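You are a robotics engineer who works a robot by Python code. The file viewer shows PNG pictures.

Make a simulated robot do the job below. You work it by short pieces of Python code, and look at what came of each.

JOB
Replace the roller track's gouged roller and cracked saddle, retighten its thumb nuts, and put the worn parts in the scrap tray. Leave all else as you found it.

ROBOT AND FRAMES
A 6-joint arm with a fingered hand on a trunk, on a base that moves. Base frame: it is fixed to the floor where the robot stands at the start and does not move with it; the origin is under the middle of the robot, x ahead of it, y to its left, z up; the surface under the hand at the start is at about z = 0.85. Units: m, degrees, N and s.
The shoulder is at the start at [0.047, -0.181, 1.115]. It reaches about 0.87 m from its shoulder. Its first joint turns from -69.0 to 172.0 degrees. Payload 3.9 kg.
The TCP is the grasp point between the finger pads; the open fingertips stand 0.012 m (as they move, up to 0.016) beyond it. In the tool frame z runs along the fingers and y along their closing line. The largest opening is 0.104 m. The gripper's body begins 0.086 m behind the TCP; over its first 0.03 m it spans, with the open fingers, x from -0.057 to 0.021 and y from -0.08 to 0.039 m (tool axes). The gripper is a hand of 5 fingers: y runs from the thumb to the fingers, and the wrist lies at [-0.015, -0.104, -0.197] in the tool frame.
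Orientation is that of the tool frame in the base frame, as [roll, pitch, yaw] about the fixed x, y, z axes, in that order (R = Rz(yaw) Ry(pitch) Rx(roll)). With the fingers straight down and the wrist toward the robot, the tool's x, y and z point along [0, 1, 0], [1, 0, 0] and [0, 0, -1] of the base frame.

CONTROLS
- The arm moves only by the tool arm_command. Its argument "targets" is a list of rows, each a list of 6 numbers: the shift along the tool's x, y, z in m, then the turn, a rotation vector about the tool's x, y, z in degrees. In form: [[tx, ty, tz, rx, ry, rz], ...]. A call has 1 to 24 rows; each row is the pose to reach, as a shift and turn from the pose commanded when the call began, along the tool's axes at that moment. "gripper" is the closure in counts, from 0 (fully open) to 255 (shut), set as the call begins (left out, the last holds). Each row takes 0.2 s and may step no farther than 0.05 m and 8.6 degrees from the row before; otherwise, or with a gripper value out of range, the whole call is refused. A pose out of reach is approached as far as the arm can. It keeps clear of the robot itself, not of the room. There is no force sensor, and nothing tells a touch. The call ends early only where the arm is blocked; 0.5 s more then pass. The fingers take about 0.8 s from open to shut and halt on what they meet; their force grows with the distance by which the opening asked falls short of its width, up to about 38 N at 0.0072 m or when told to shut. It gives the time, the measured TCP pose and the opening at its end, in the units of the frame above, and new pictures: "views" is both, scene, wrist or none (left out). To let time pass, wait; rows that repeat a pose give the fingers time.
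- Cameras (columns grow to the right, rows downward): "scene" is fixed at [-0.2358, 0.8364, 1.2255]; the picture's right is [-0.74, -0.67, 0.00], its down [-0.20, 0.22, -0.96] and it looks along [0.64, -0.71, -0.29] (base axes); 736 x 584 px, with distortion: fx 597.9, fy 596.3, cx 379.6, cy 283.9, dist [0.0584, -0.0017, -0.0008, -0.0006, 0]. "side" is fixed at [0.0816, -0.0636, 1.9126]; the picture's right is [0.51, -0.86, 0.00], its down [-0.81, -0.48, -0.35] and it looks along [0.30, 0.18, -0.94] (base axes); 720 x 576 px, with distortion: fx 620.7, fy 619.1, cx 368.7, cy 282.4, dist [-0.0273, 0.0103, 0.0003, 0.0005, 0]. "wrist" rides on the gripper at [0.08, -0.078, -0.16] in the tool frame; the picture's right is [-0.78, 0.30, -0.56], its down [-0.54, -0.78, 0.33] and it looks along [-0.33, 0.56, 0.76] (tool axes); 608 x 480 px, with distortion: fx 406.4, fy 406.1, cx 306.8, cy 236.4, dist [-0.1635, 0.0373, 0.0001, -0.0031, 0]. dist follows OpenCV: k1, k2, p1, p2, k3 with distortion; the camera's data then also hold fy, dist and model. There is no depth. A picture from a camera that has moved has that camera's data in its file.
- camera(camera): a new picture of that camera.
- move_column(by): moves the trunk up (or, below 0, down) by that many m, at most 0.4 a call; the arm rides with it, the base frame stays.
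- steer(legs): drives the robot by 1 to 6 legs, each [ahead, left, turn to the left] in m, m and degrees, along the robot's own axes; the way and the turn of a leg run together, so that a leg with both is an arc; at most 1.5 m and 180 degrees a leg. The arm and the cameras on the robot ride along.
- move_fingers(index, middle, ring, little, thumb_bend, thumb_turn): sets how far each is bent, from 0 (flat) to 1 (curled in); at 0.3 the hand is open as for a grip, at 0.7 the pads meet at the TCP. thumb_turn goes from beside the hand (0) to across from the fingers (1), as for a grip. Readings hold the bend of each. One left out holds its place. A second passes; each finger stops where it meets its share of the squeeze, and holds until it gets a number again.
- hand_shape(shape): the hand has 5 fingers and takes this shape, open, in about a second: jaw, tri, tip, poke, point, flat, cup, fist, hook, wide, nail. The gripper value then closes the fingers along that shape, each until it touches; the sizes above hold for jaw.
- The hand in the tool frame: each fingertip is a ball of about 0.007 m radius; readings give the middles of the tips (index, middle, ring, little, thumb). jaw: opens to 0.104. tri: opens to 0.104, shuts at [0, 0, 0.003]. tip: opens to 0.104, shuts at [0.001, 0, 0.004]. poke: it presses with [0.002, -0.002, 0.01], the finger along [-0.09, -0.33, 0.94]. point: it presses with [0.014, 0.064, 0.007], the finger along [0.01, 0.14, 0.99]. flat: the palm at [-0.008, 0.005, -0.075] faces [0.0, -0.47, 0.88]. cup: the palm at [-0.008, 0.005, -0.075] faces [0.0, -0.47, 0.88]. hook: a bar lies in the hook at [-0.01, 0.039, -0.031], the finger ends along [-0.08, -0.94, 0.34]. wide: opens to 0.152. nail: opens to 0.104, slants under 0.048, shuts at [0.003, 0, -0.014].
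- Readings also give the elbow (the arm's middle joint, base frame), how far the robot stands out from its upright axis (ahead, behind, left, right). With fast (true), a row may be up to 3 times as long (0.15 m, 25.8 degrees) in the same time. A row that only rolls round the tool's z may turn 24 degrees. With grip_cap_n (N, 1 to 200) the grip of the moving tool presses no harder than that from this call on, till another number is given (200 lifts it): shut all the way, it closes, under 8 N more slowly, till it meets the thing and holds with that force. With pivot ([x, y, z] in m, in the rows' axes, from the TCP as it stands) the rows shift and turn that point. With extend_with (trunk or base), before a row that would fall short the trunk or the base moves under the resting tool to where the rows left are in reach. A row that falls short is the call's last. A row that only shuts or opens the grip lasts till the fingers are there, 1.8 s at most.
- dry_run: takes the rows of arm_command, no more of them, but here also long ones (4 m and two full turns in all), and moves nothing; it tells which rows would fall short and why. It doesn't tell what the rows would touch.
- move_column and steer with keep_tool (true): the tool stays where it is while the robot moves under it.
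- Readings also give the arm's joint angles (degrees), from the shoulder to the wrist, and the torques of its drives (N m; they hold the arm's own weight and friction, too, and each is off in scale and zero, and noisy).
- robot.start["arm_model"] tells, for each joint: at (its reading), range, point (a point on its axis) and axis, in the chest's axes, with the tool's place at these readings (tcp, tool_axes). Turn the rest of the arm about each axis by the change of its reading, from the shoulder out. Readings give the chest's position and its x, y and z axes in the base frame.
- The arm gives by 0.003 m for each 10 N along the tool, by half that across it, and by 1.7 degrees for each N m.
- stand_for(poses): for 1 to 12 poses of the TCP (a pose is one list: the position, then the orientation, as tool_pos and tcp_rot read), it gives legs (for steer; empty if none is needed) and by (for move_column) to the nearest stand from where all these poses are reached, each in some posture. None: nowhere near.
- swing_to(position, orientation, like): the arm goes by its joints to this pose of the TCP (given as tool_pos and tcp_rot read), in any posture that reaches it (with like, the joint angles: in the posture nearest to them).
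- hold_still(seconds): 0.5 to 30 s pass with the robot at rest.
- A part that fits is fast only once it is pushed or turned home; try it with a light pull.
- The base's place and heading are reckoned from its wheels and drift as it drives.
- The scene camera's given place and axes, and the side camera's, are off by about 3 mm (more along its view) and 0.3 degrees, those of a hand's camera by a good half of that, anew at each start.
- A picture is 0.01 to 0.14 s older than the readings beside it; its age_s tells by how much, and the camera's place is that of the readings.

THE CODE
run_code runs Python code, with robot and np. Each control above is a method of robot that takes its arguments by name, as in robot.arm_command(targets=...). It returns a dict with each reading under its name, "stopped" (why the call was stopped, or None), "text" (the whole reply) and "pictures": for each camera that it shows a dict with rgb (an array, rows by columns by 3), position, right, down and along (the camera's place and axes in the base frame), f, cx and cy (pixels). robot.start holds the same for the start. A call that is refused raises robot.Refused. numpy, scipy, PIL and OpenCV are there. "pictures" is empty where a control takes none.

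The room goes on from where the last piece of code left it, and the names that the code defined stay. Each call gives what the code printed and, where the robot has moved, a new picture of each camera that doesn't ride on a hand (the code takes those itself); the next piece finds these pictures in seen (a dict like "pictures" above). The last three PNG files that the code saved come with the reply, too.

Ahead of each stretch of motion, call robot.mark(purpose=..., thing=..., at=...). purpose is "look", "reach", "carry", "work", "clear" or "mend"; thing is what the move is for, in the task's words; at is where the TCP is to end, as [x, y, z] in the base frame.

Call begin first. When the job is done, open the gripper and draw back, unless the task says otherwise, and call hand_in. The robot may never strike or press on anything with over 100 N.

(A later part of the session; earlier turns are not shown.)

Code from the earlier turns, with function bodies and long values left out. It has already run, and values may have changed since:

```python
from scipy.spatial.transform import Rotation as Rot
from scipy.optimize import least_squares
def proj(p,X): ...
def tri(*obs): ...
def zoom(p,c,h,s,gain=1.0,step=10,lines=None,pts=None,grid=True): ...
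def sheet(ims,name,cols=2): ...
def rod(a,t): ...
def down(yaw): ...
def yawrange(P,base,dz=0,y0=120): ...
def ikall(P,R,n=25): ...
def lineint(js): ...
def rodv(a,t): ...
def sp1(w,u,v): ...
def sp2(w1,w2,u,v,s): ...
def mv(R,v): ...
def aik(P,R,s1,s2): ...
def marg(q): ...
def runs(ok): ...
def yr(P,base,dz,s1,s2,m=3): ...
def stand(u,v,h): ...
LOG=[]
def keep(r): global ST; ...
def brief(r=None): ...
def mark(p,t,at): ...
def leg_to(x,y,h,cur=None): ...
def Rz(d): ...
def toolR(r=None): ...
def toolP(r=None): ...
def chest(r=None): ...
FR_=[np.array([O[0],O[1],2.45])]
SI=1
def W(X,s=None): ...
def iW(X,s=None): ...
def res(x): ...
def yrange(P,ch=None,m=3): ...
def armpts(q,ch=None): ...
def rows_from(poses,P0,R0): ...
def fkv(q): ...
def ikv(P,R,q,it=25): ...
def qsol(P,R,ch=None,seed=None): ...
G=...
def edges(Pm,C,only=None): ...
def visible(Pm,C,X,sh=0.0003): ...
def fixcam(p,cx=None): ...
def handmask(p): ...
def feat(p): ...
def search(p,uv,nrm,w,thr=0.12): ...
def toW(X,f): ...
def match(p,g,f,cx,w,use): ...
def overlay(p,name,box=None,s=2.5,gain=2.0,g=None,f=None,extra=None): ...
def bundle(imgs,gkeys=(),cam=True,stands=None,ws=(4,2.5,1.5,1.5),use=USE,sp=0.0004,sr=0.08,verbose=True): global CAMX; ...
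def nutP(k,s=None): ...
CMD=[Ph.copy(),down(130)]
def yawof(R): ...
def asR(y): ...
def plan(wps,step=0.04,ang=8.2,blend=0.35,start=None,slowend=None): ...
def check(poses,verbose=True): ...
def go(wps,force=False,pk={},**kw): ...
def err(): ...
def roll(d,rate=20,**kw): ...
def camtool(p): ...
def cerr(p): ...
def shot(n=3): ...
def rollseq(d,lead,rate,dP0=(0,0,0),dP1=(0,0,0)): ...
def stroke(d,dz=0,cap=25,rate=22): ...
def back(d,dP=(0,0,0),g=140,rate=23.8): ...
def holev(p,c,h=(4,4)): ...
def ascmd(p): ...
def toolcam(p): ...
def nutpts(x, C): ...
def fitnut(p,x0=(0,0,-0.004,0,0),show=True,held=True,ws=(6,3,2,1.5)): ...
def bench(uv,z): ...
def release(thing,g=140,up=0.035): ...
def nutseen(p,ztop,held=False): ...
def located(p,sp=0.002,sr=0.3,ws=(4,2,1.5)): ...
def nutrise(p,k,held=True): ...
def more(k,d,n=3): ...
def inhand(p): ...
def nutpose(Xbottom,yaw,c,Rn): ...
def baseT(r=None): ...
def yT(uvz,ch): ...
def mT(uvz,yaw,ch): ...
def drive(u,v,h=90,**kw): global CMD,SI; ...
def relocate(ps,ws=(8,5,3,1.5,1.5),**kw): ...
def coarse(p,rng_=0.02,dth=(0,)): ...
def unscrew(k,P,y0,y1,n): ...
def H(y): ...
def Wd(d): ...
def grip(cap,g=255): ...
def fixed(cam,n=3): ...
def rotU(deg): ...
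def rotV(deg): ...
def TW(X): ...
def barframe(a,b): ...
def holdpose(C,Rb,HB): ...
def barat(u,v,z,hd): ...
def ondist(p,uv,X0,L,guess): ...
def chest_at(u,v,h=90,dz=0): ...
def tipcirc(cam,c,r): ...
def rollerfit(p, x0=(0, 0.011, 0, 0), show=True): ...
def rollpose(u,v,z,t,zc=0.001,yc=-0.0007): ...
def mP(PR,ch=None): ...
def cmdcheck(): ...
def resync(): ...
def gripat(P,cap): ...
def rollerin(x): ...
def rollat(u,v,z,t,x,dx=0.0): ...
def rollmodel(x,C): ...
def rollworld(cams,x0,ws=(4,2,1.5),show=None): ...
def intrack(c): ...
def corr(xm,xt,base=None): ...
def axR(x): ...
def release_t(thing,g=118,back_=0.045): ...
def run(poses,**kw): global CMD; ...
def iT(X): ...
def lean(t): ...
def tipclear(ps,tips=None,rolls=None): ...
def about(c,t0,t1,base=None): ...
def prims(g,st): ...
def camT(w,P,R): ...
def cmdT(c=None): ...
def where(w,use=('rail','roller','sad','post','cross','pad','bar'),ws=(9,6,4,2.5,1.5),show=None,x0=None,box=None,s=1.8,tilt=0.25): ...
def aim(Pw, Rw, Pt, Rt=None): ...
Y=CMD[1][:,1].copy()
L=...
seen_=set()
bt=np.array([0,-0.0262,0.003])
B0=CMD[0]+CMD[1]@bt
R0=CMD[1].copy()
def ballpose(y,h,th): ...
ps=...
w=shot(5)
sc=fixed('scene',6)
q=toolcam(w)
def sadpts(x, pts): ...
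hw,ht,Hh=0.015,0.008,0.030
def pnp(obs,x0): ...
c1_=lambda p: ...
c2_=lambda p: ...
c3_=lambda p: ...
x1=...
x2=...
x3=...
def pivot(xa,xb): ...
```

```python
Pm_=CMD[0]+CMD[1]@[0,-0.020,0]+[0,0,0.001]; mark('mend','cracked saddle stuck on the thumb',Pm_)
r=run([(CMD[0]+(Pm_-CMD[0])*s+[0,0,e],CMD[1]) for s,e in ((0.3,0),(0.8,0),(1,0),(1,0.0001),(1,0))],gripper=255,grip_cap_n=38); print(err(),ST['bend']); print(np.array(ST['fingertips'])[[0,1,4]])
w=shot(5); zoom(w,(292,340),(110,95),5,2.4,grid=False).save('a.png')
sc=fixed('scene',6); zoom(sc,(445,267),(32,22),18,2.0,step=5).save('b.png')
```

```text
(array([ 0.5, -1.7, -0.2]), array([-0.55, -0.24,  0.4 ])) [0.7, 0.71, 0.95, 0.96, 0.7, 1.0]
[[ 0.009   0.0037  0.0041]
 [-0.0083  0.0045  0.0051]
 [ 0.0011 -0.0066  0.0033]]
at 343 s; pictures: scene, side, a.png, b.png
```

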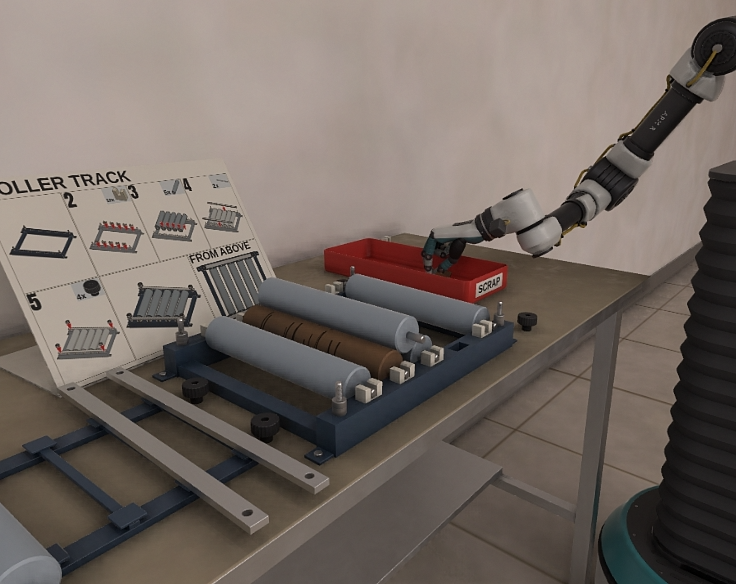

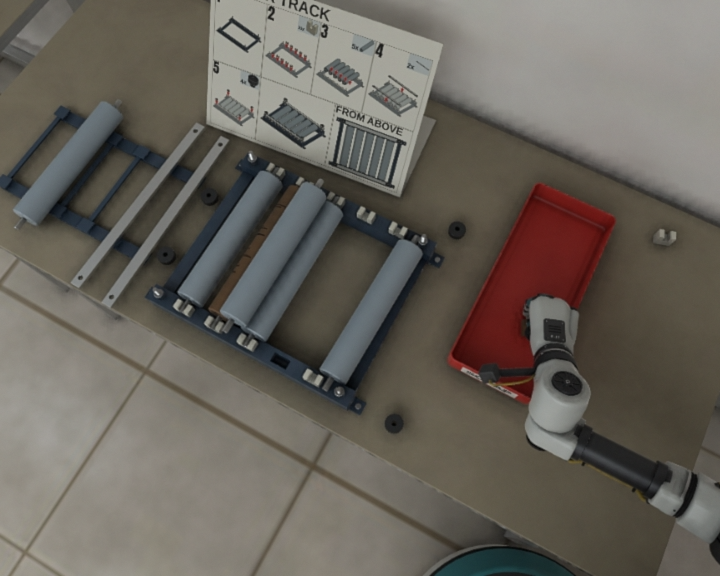

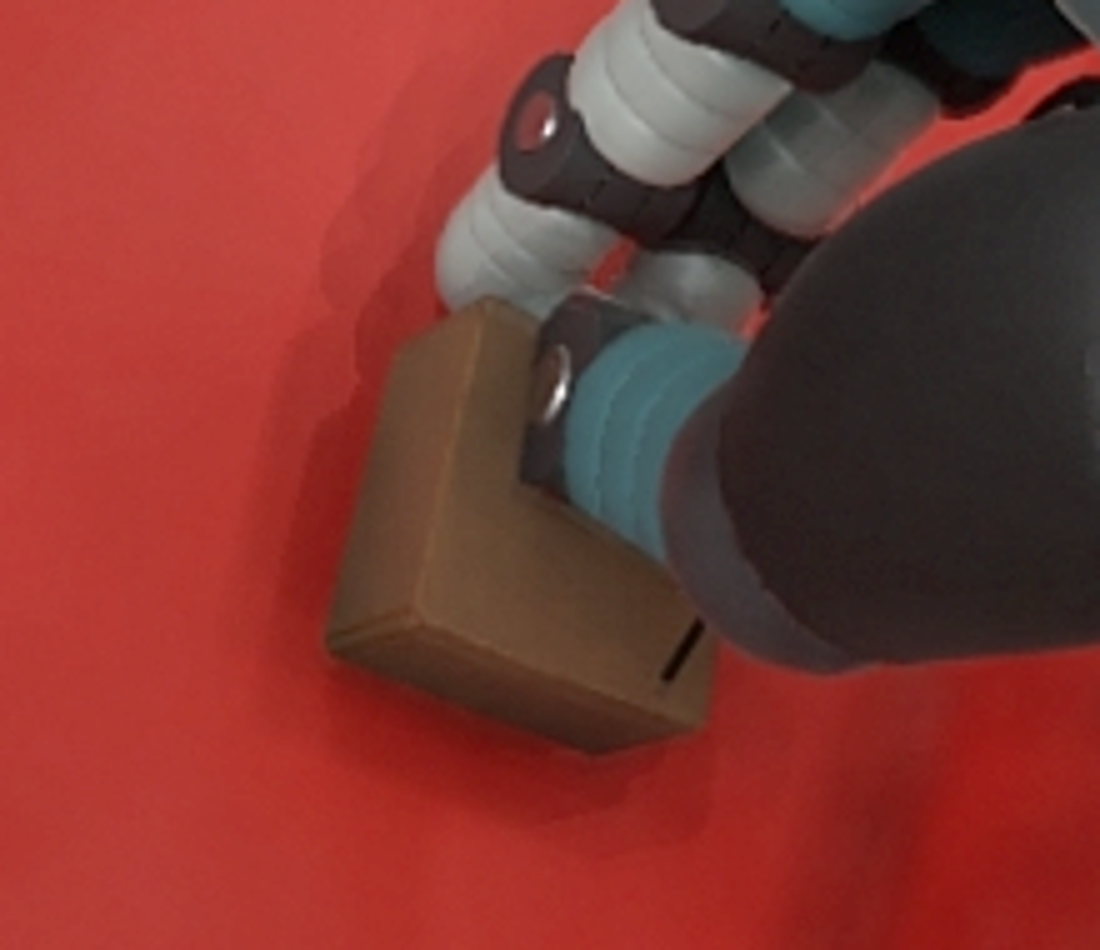

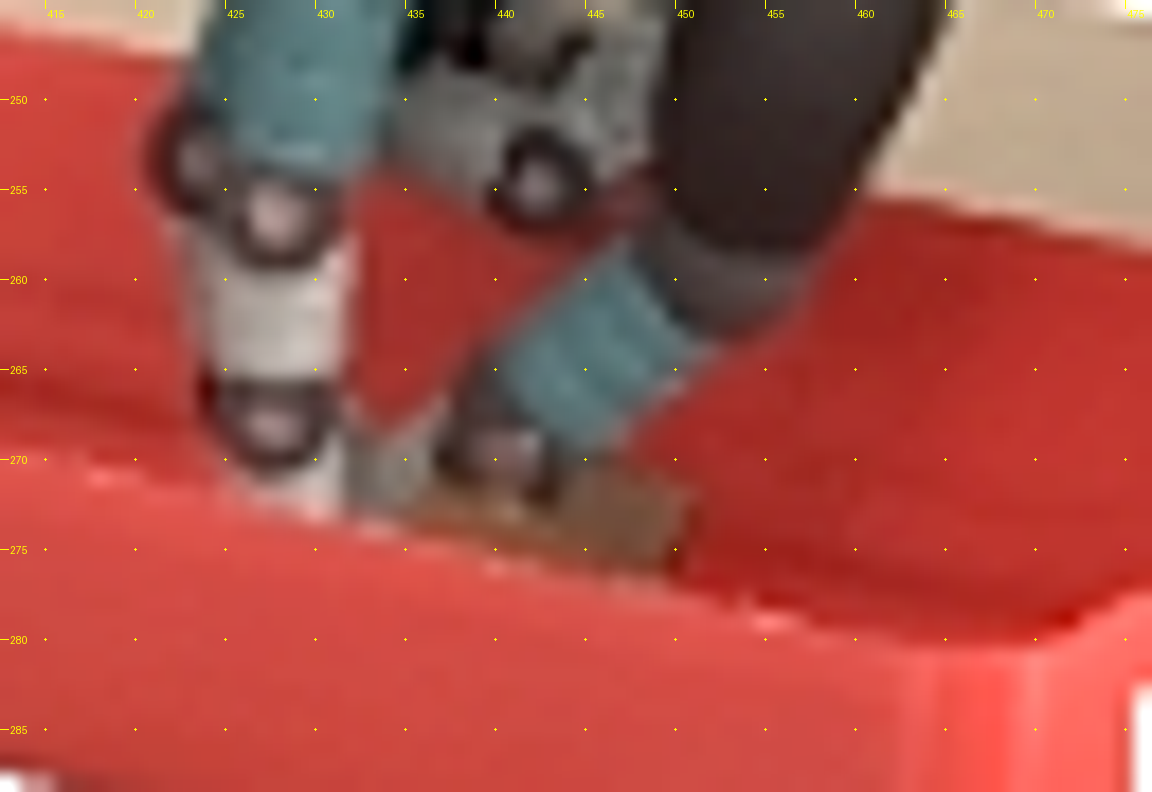

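```python
Pa=CMD[0].copy(); mark('mend','cracked saddle stuck on the thumb',Pa+0.012*Y+[0,0,0.012])
r=run([(Pa+0.004*Y+[0,0,0.002],CMD[1]),(Pa+0.009*Y+[0,0,0.007],CMD[1]),(Pa+0.012*Y+[0,0,0.012],CMD[1])],gripper=255,grip_cap_n=38); print(err(),ST['bend']); print(np.array(ST['fingertips'])[[0,1,4]])
w=shot(5); zoom(w,(292,340),(110,95),5,2.4,grid=False).save('a.png')
sc=fixed('scene',6); zoom(sc,(440,262),(32,22),18,2.0,step=5).save('b.png')
```

```text
(array([ 1.2, -1.5,  0.4]), array([-0.64, -0.28,  0.2 ])) [0.71, 0.72, 1.0, 1.0, 0.75, 1.0]
[[ 0.0088  0.002   0.0038]
 [-0.0091 -0.001   0.0023]
 [-0.0003  0.0011  0.    ]]
at 344 s; pictures: scene, side, a.png, b.png
```

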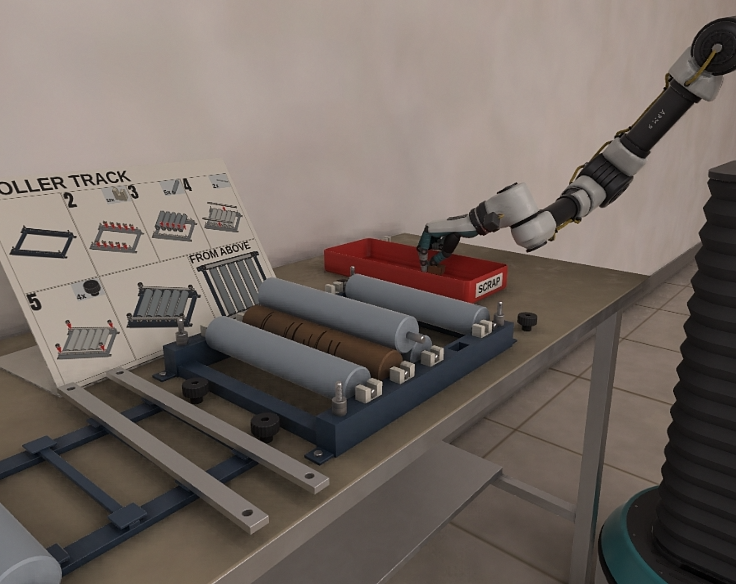

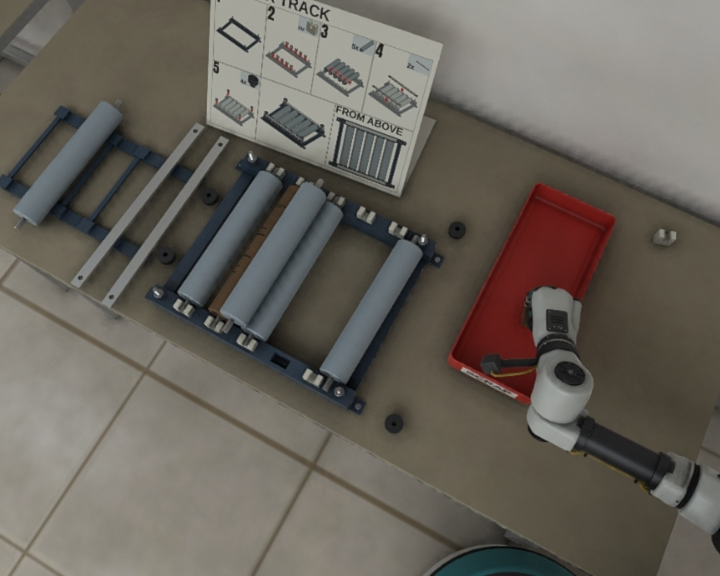

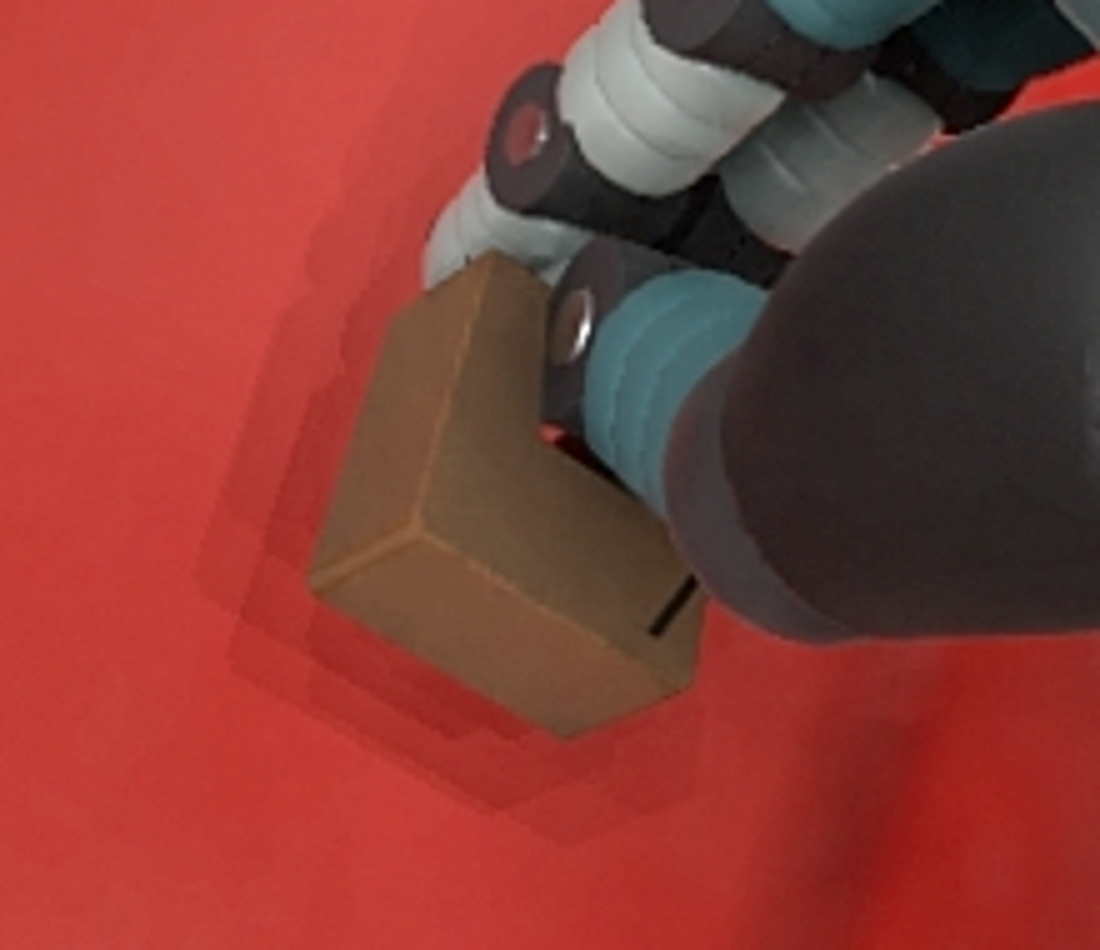

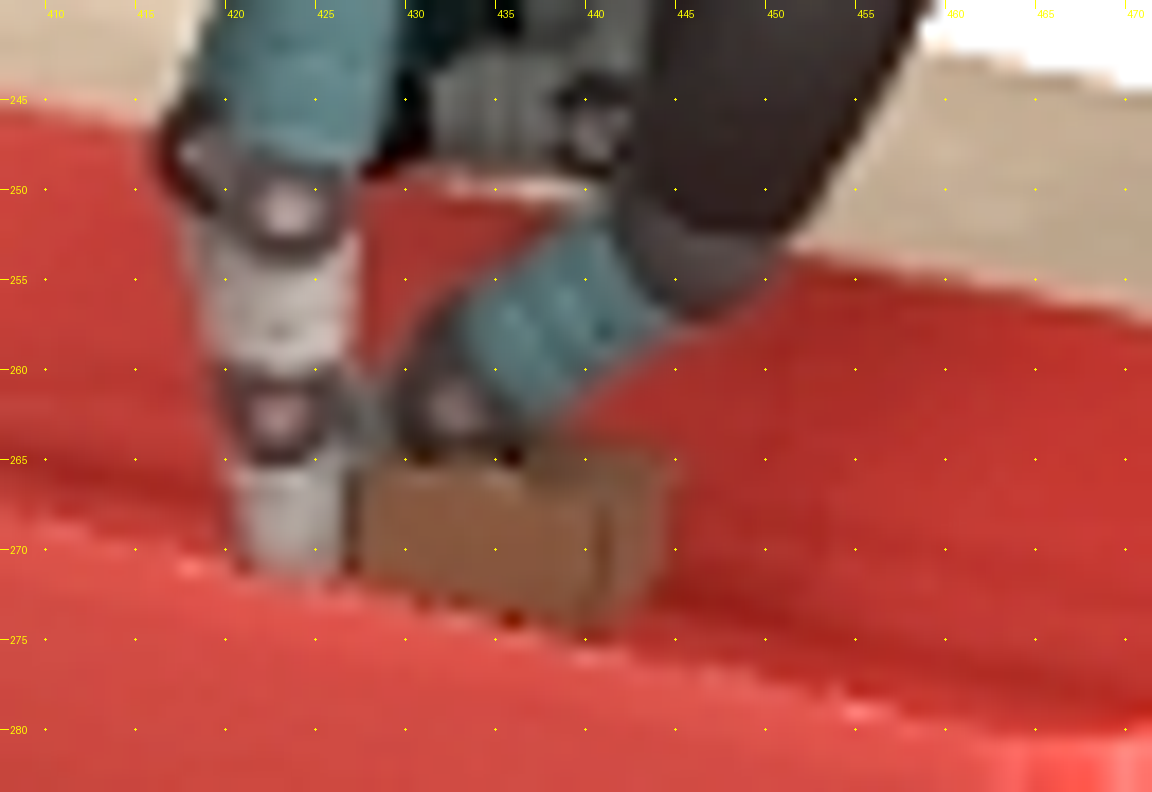

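```python
mark('mend','cracked saddle stuck on the thumb',CMD[0])
r=keep(robot.move_fingers(index=0.79,middle=0.79,thumb_bend=0.80)); print(r['stopped'],err(),ST['bend']); print(np.array(ST['fingertips'])[[0,1,4]])
w=shot(5); zoom(w,(292,340),(110,95),5,2.4,grid=False).save('a.png')
sc=fixed('scene',6); zoom(sc,(440,262),(32,22),18,2.0,step=5).save('b.png')
```

```text
None (array([ 1.1, -1.4,  0.4]), array([-0.42, -0.29,  0.4 ])) [0.71, 0.75, 1.0, 1.0, 0.72, 1.0]
[[ 0.0084  0.0066  0.0024]
 [-0.0112 -0.0008 -0.007 ]
 [-0.0008  0.0033 -0.0025]]
at 346 s; pictures: scene, side, a.png, b.png
```

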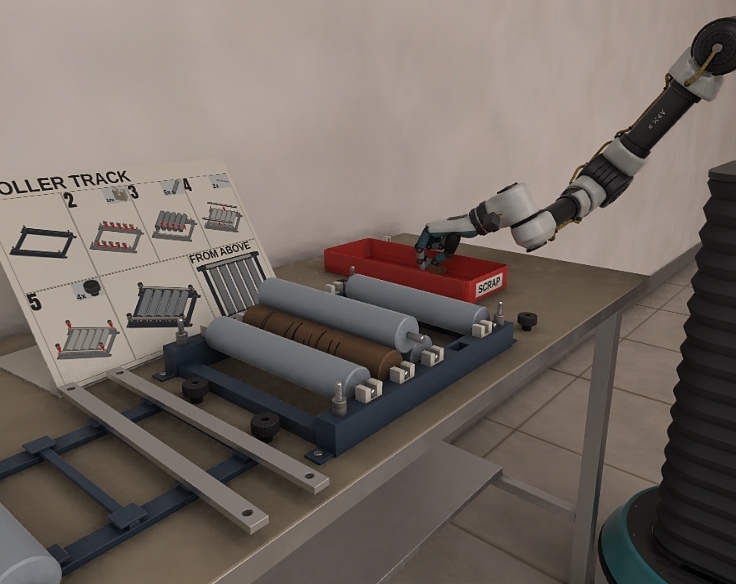

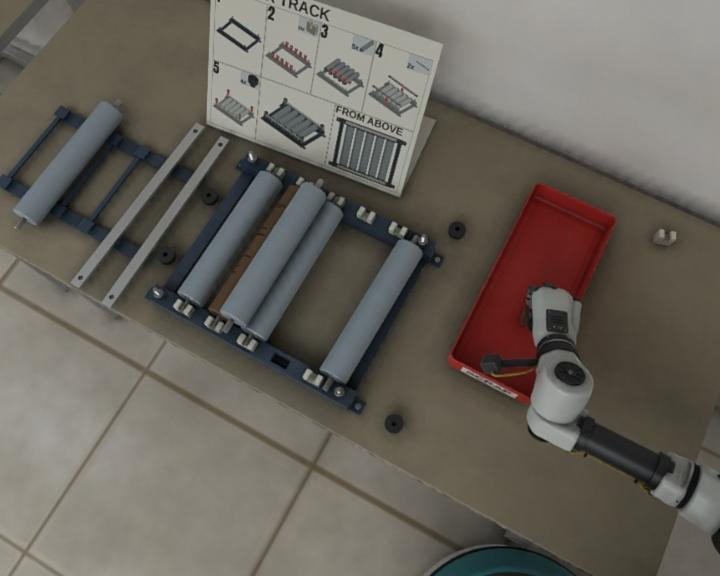

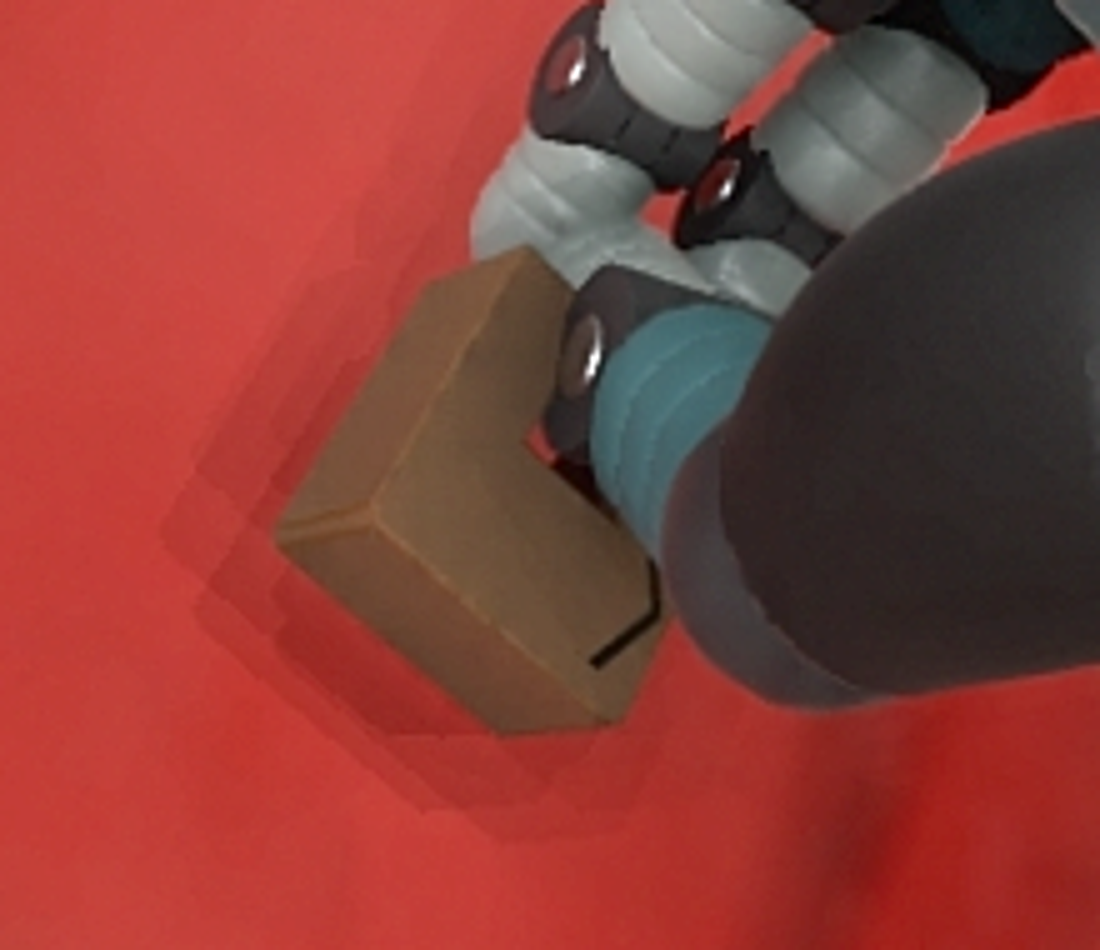

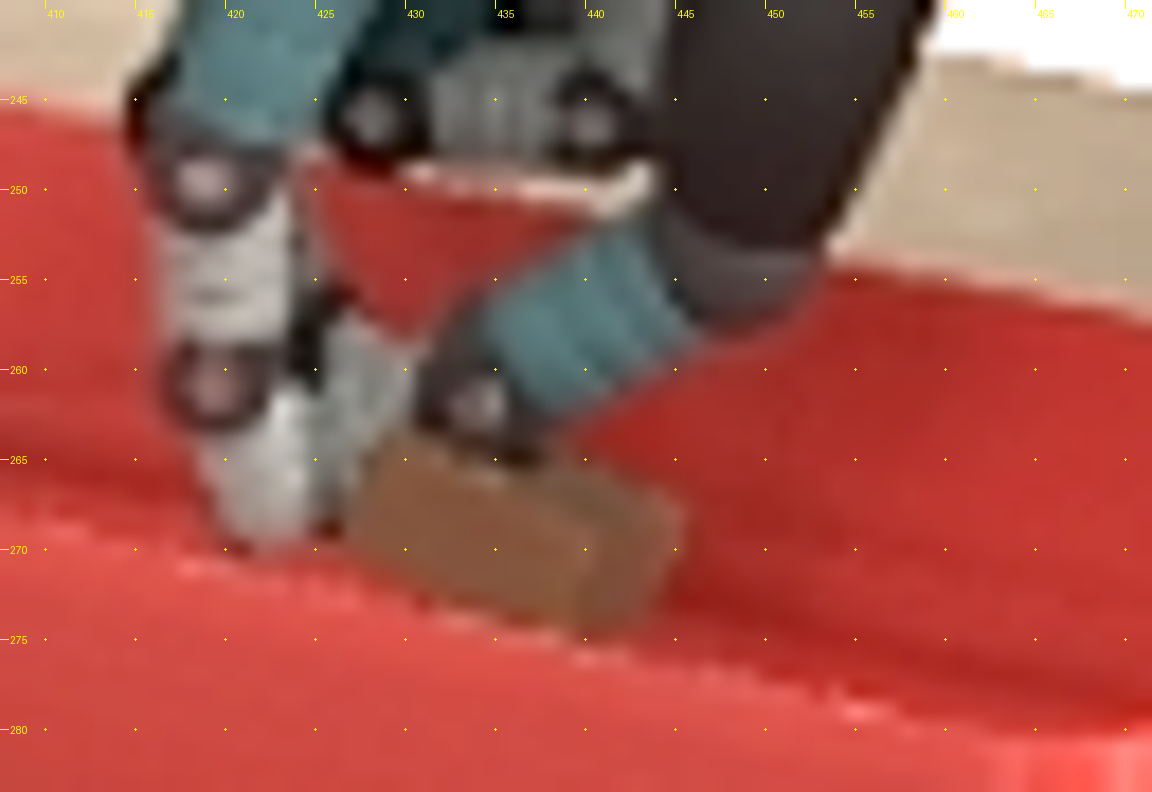

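```python
mark('mend','cracked saddle stuck on the thumb',CMD[0])
r=keep(robot.move_fingers(index=0.42,middle=0.42,thumb_bend=0.93)); print(r['stopped'],err(),ST['bend']); print(np.array(ST['fingertips'])[[0,1,4]])
if ST['bend'][4]<0.85:
    r=keep(robot.move_fingers(thumb_bend=0.93)); print(r['stopped'],err(),ST['bend']); print(np.array(ST['fingertips'])[[0,1,4]])
w=shot(5); zoom(w,(310,310),(120,105),5,2.4,grid=False).save('a.png')
sc=fixed('scene',6); zoom(sc,(432,260),(36,24),16,2.0,step=5).save('b.png')
```

```text
None (array([ 1.1, -1.4,  0.4]), array([-0.42, -0.29,  0.4 ])) [0.42, 0.42, 1.0, 1.0, 0.83, 1.0]
[[ 0.0065  0.0429  0.0036]
 [-0.0117  0.0428  0.0037]
 [ 0.0028  0.0166 -0.0091]]
None (array([ 1.1, -1.4,  0.4]), array([-0.42, -0.29,  0.4 ])) [0.42, 0.42, 1.0, 1.0, 0.94, 1.0]
[[ 0.0061  0.0446  0.0045]
 [-0.0113  0.0444  0.0034]
 [ 0.0096  0.0329 -0.0279]]
at 348 s; pictures: scene, side, a.png, b.png
```

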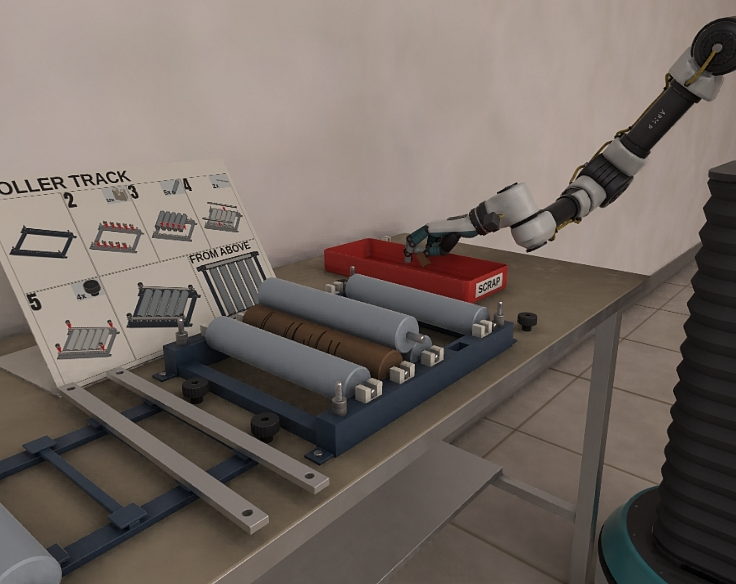

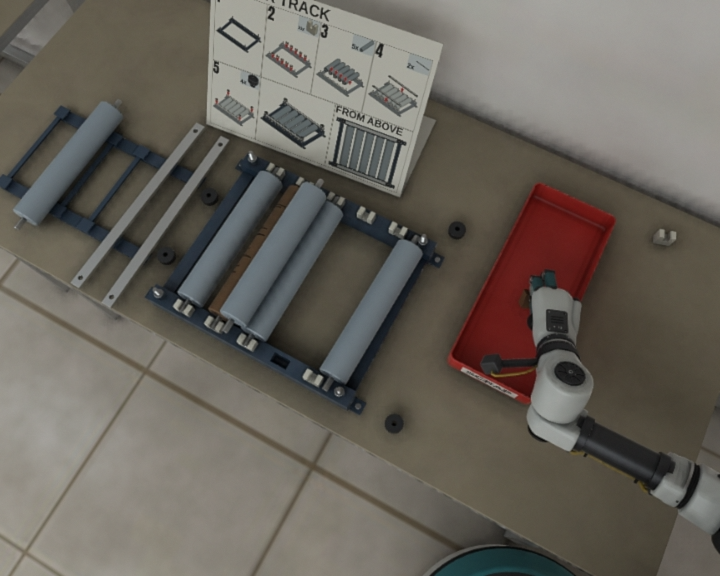

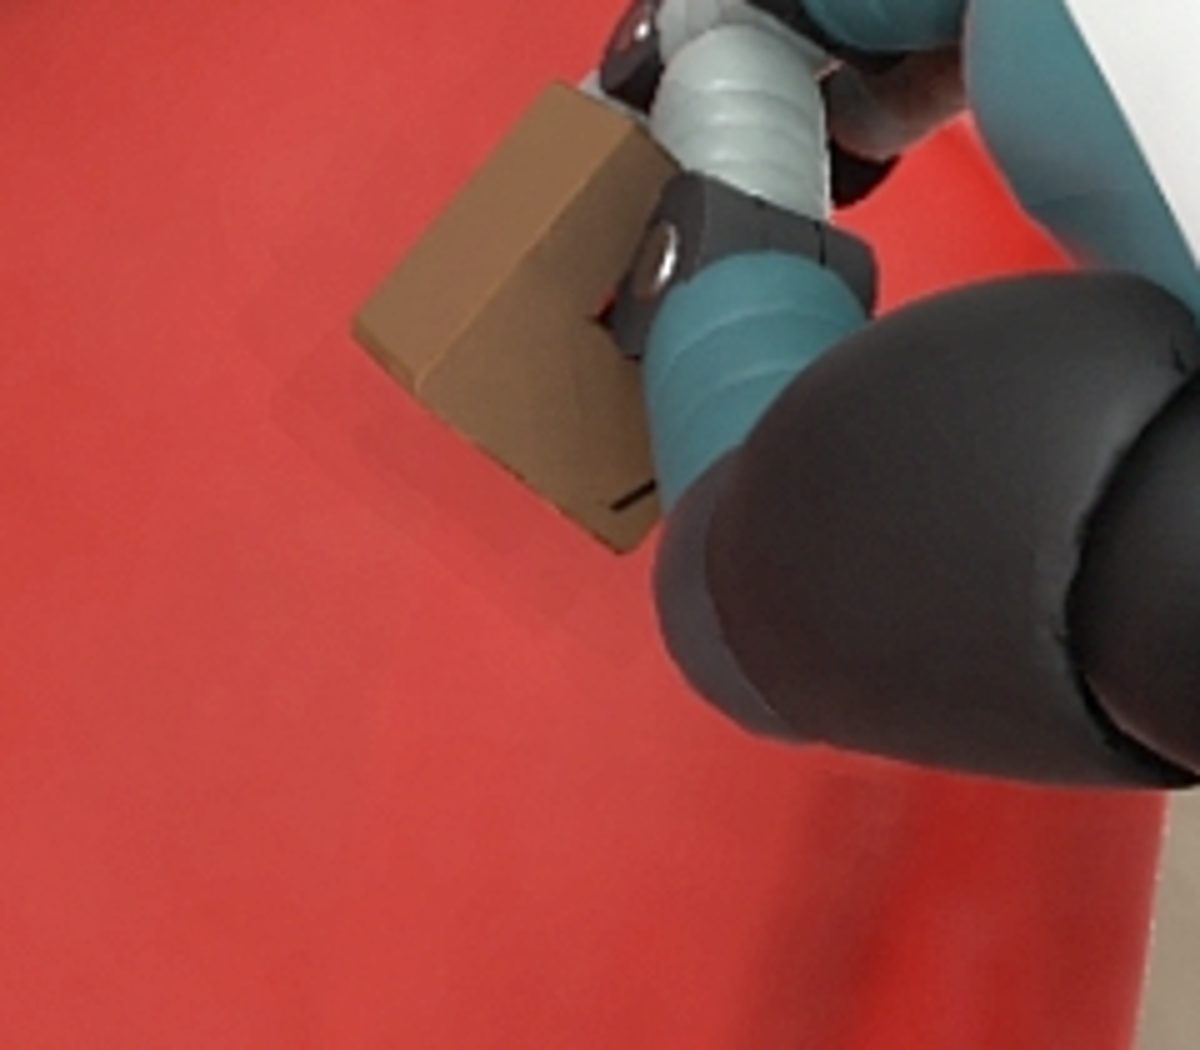

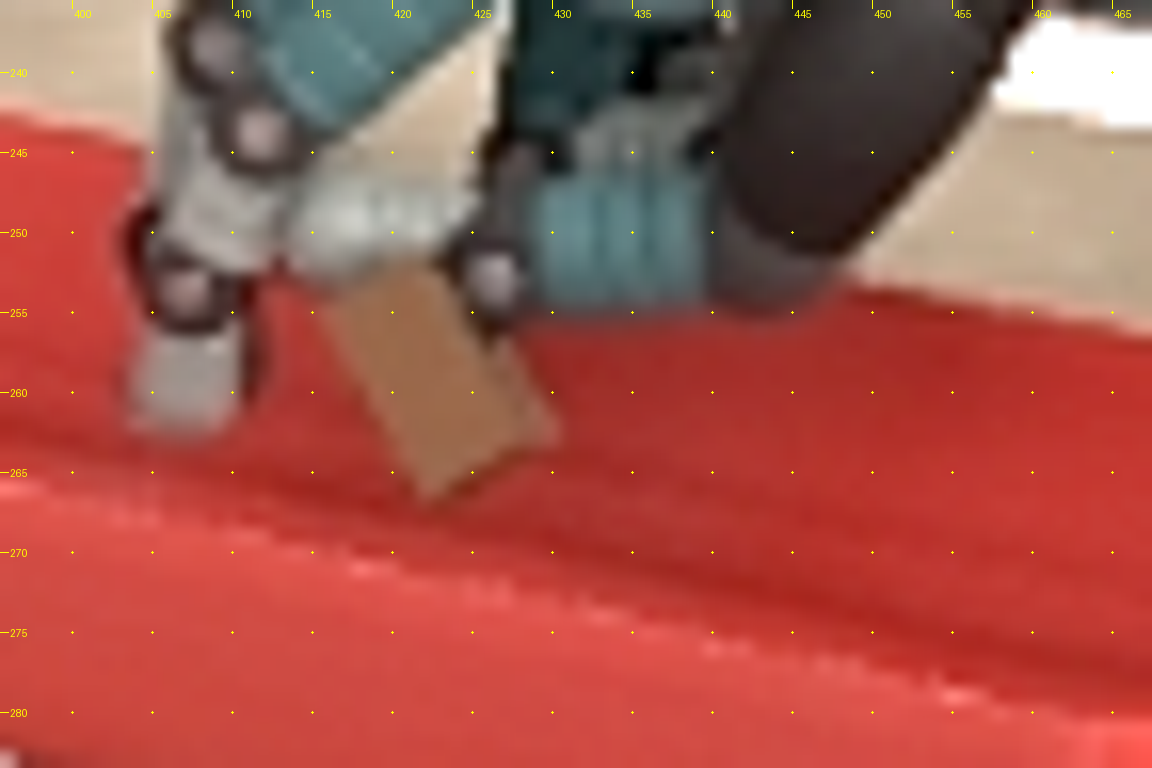

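```python
print(cmdT()[0]); Pa=cmdT()[0]; Rl=CMD[1].copy()
wps=[(TW([Pa[0]+0.035,Pa[1]-0.006,0.020]),Rl,0.025),(TW([Pa[0]+0.055,Pa[1]-0.008,0.008]),Rl,0.012),(TW([Pa[0]+0.066,Pa[1]-0.008,0.001]),Rl,0.008)]
ps=plan(wps); m=check(ps); print(np.c_[iT(np.array([p for p,_ in ps])).round(4)*1e3])
mark('mend','cracked saddle stuck on the thumb',ps[-1][0])
r=run(ps); print(err(),ST['bend']); print(np.array(ST['fingertips'])[[0,1,4]])
w=shot(5); zoom(w,(310,310),(120,105),5,2.4,grid=False).save('a.png')
sc=fixed('scene',6); zoom(sc,(415,258),(46,26),12,2.0,step=5).save('b.png')
```

```text
[ 0.1449 -0.4005  0.0301]
rows 7 min margin 50.4 at 0 max dq 3.0 lowest elbow [-0.0698 -0.7743  1.0465]
[[ 152.5 -401.8   27.9]
 [ 171.1 -404.9   22.4]
 [ 186.  -407.1   16.3]
 [ 195.2 -408.    10.8]
 [ 203.1 -408.5    5.9]
 [ 208.7 -408.5    2.4]
 [ 210.9 -408.5    1. ]]
(array([ 1. , -0.7,  2.6]), array([-0.42, -0.29,  0.4 ])) [0.42, 0.42, 1.0, 1.0, 0.94, 1.0]
[[ 0.0061  0.0446  0.0045]
 [-0.0113  0.0444  0.0034]
 [ 0.0096  0.0329 -0.0279]]
at 350 s; pictures: scene, side, a.png, b.png
```

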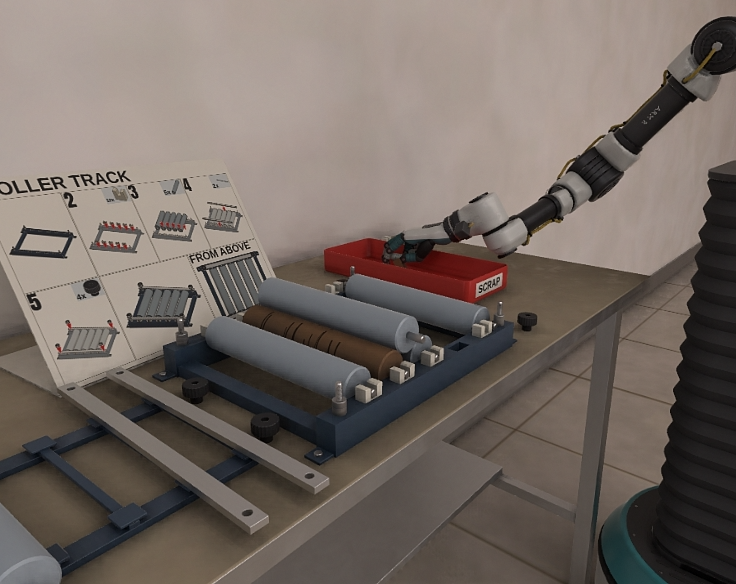

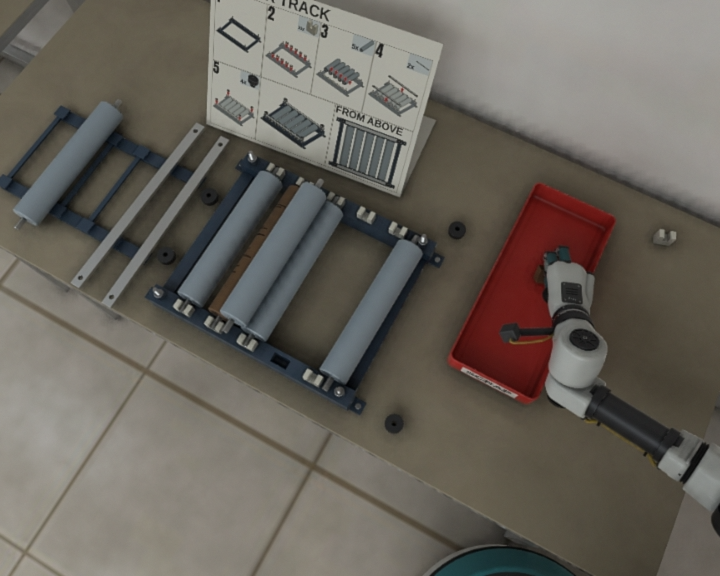

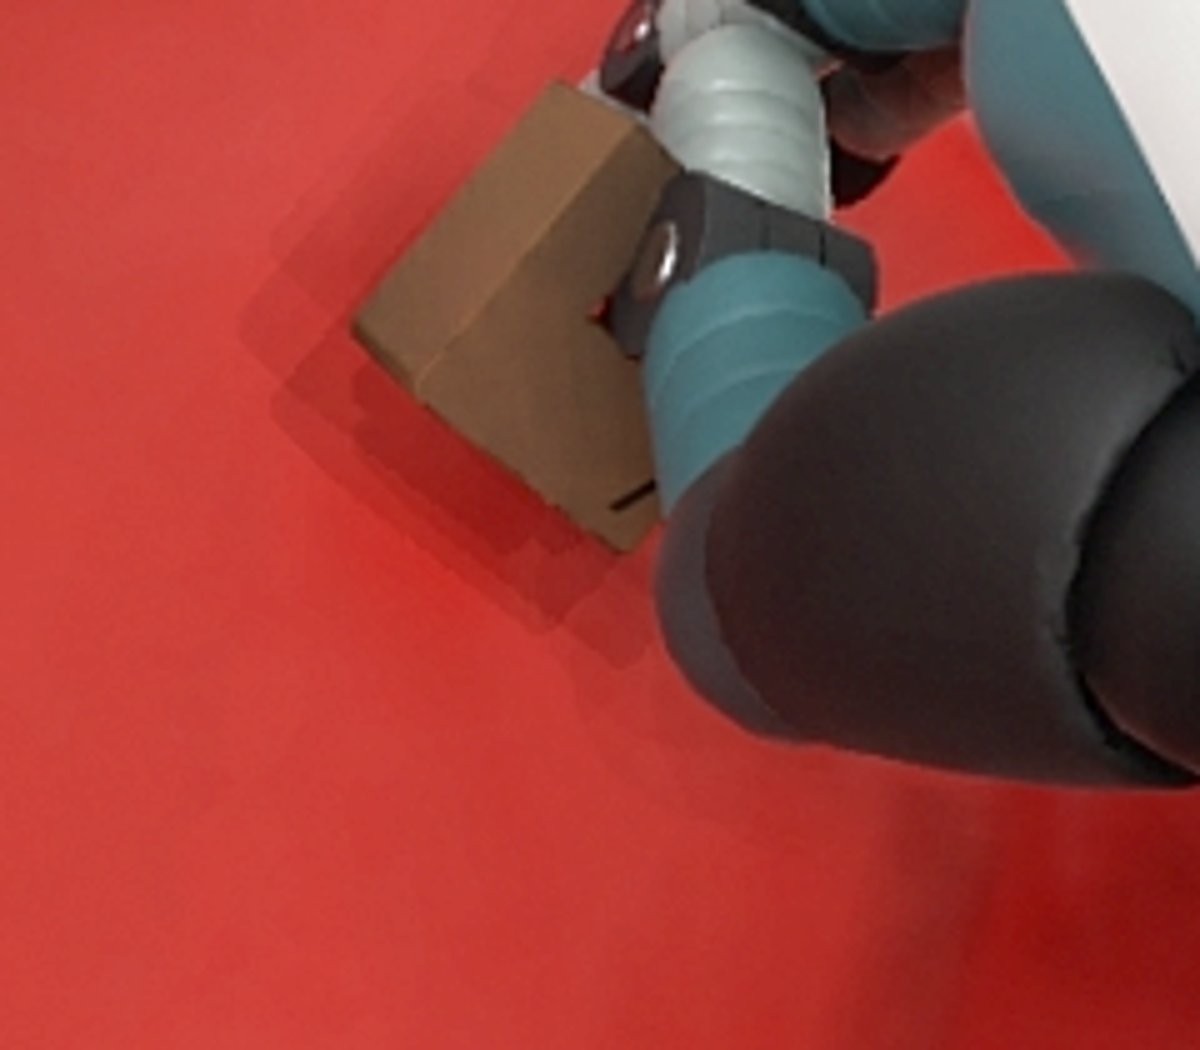

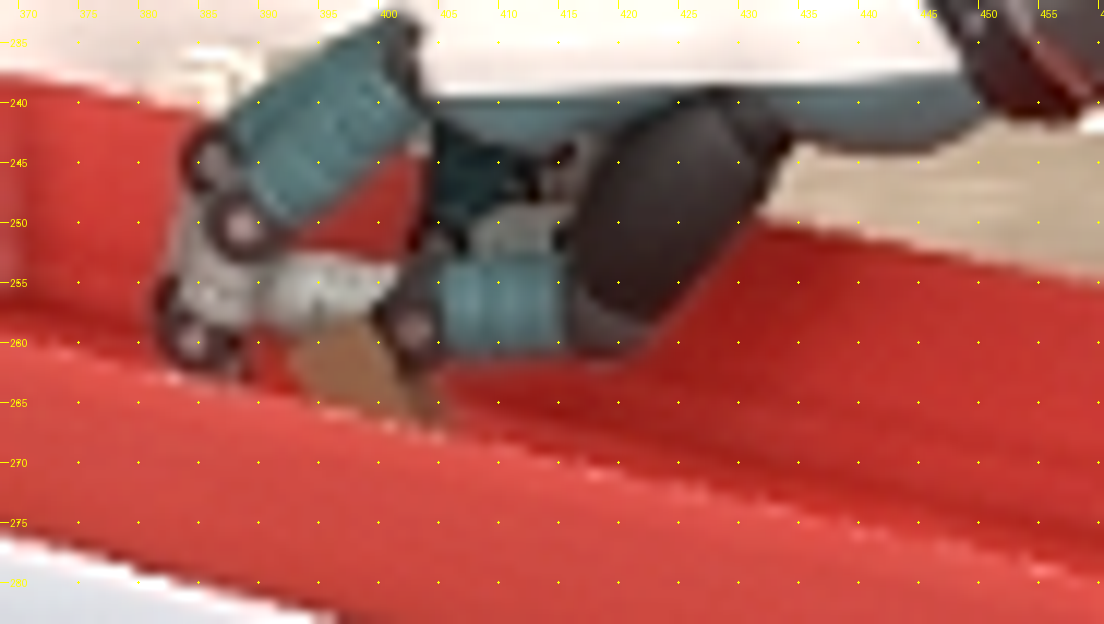

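```python
Pn=iT(toolP()); Rn=Rz(-FR_[SI][2])@toolR(); qw=camT(w,Pn,Rn); sd=fixed('side',5)
c4_=lambda p:(np.array(p)/5+[190,205]-0.5)
X,e=tri((qw,c4_((655,257))),(sc,np.array([402.8,258.6]))); print('knuckle cap',X,e,'tool',(X-Pn)@Rn)
print('thumb tip',Pn+Rn@np.array(ST['fingertips'][4]),'index',Pn+Rn@np.array(ST['fingertips'][0]))
q=toolcam(w)
def pnp2(obs,x0):
    f=lambda x:np.concatenate([proj(q,sadpts(x,[p])[0])-np.array(uv) for p,uv in obs]+[[(x[0]-0.008)/0.003]])
    s=least_squares(f,x0,x_scale=[1e-3]*3+[.02]*3); print((s.x[:3]*1e3).round(1),np.degrees(s.x[3:]).round(1),np.abs(s.fun).max().round(1)); return s.x
x5_=pnp2([((hw,ht,0),c4_((555,82))),((hw,-ht,0),c4_((635,122))),((hw,-ht,Hh-.001),c4_((420,388))),((-hw,-ht,Hh-.001),c4_((628,550))),((hw,ht,Hh-.001),c4_((355,320)))],[0.008,0.02,-0.02,0.9,0,0])
C8=np.array([(a*hw,b*ht,c*Hh) for a in (1,-1) for b in (1,-1) for c in (0,1)]); print(((Pn+sadpts(x5_,C8)@Rn.T)*1e3).round(1))
wr=Pn+Rn@[-0.015,-0.104,-0.197]; print('wrist',wr)
sheet([zoom(sc,(470,245),(75,50),6,1.7,step=10,pts=[wr]),zoom(sd,(570,350),(75,75),6,1.5,step=10,pts=[wr])],'a.png')
```

```text
knuckle cap [ 0.2028 -0.3959  0.0385] [array([-0.4,  0.5]), array([-0.1, -0.1])] tool [ 0.0153  0.0097 -0.0339]
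thumb tip [ 0.2271 -0.3929  0.0417] index [ 0.25   -0.3884  0.0162]
[  6.6  27.5 -20.3] [55.9 12.5 -8.5] 0.9
[[ 224.9 -379.6   31.6]
 [ 207.8 -382.5    7.1]
 [ 213.9 -387.4   40.2]
 [ 196.8 -390.3   15.7]
 [ 238.3 -405.7   25.2]
 [ 221.2 -408.5    0.7]
 [ 227.3 -413.5   33.8]
 [ 210.2 -416.3    9.3]]
wrist [ 0.0568 -0.4815  0.1471]
at 350 s; pictures: a.png
```

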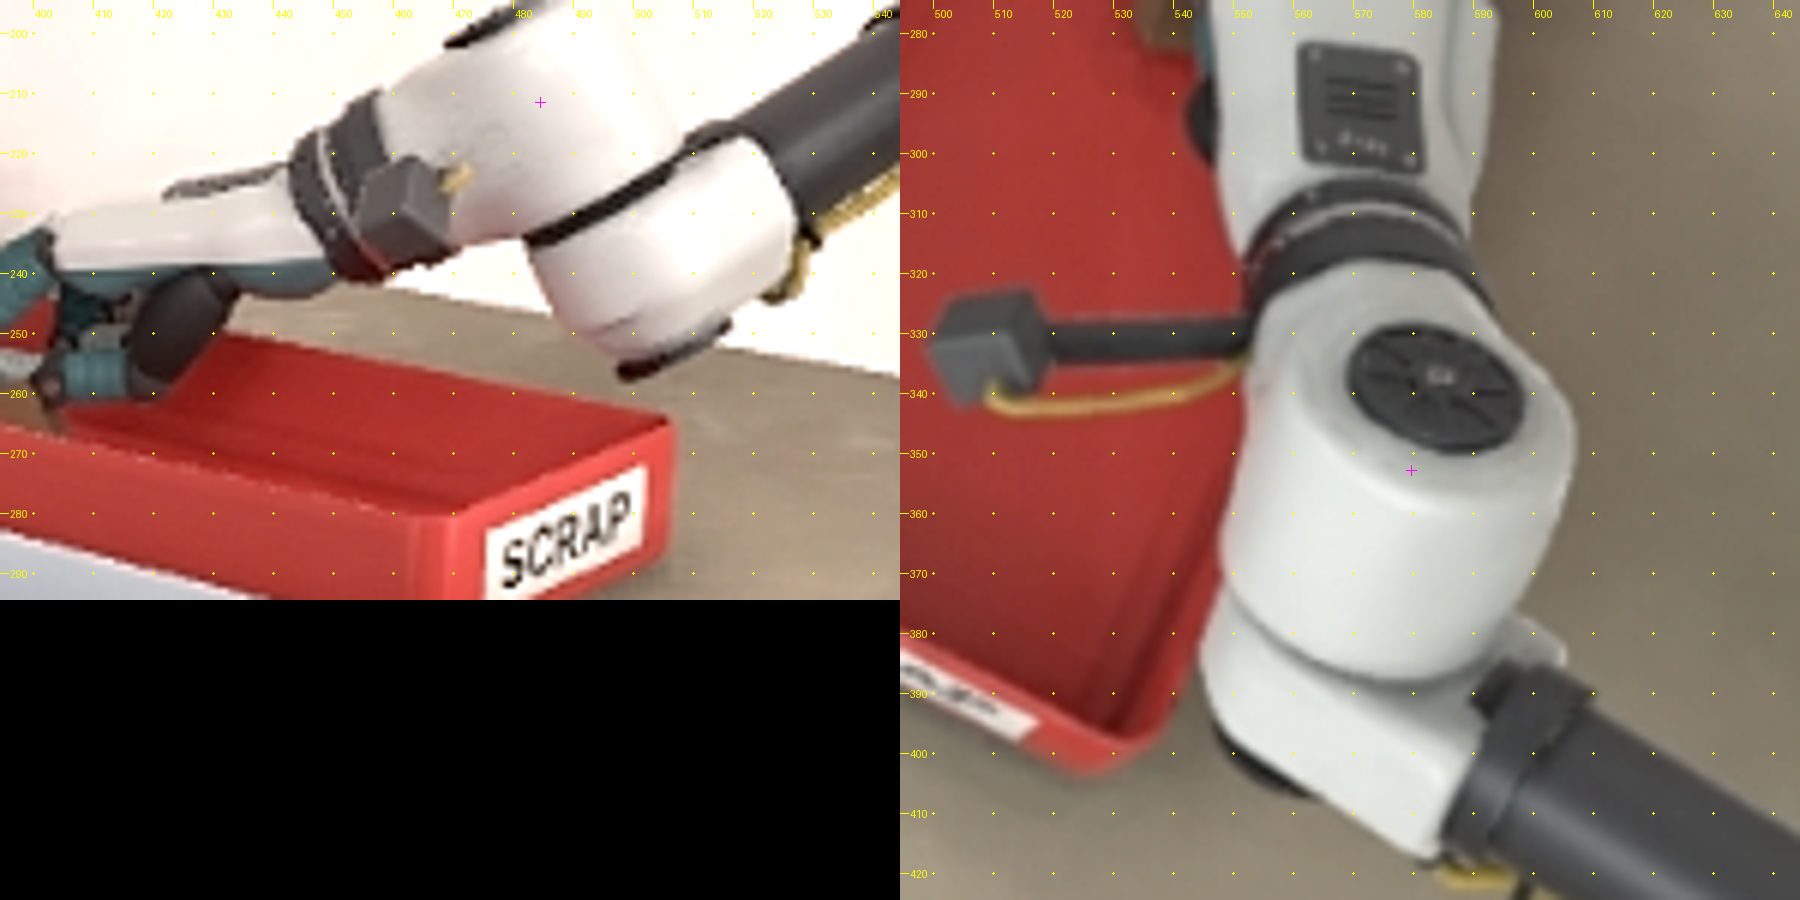

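```python
mark('mend','cracked saddle stuck on the thumb',CMD[0])
r=keep(robot.move_fingers(index=0.0,middle=0.0,thumb_bend=1.0)); print(r['stopped'],err(),ST['bend']); print(np.array(ST['fingertips']))
w=shot(5); zoom(w,(320,270),(130,115),4.5,2.4,grid=False).save('a.png')
sc=fixed('scene',6); zoom(sc,(405,255),(52,26),11,2.0,step=5).save('b.png')
```

```text
None (array([ 0.7, -0.8,  2.6]), array([-0.42, -0.29,  0.4 ])) [0.0, 0.06, 1.0, 1.0, 1.0, 0.92]
[[ 0.0122  0.0965 -0.0239]
 [-0.0105  0.0996 -0.0136]
 [-0.0247 -0.0037 -0.065 ]
 [-0.0372 -0.0057 -0.0702]
 [ 0.0122  0.0403 -0.0378]]
at 351 s; pictures: scene, side, a.png, b.png
```

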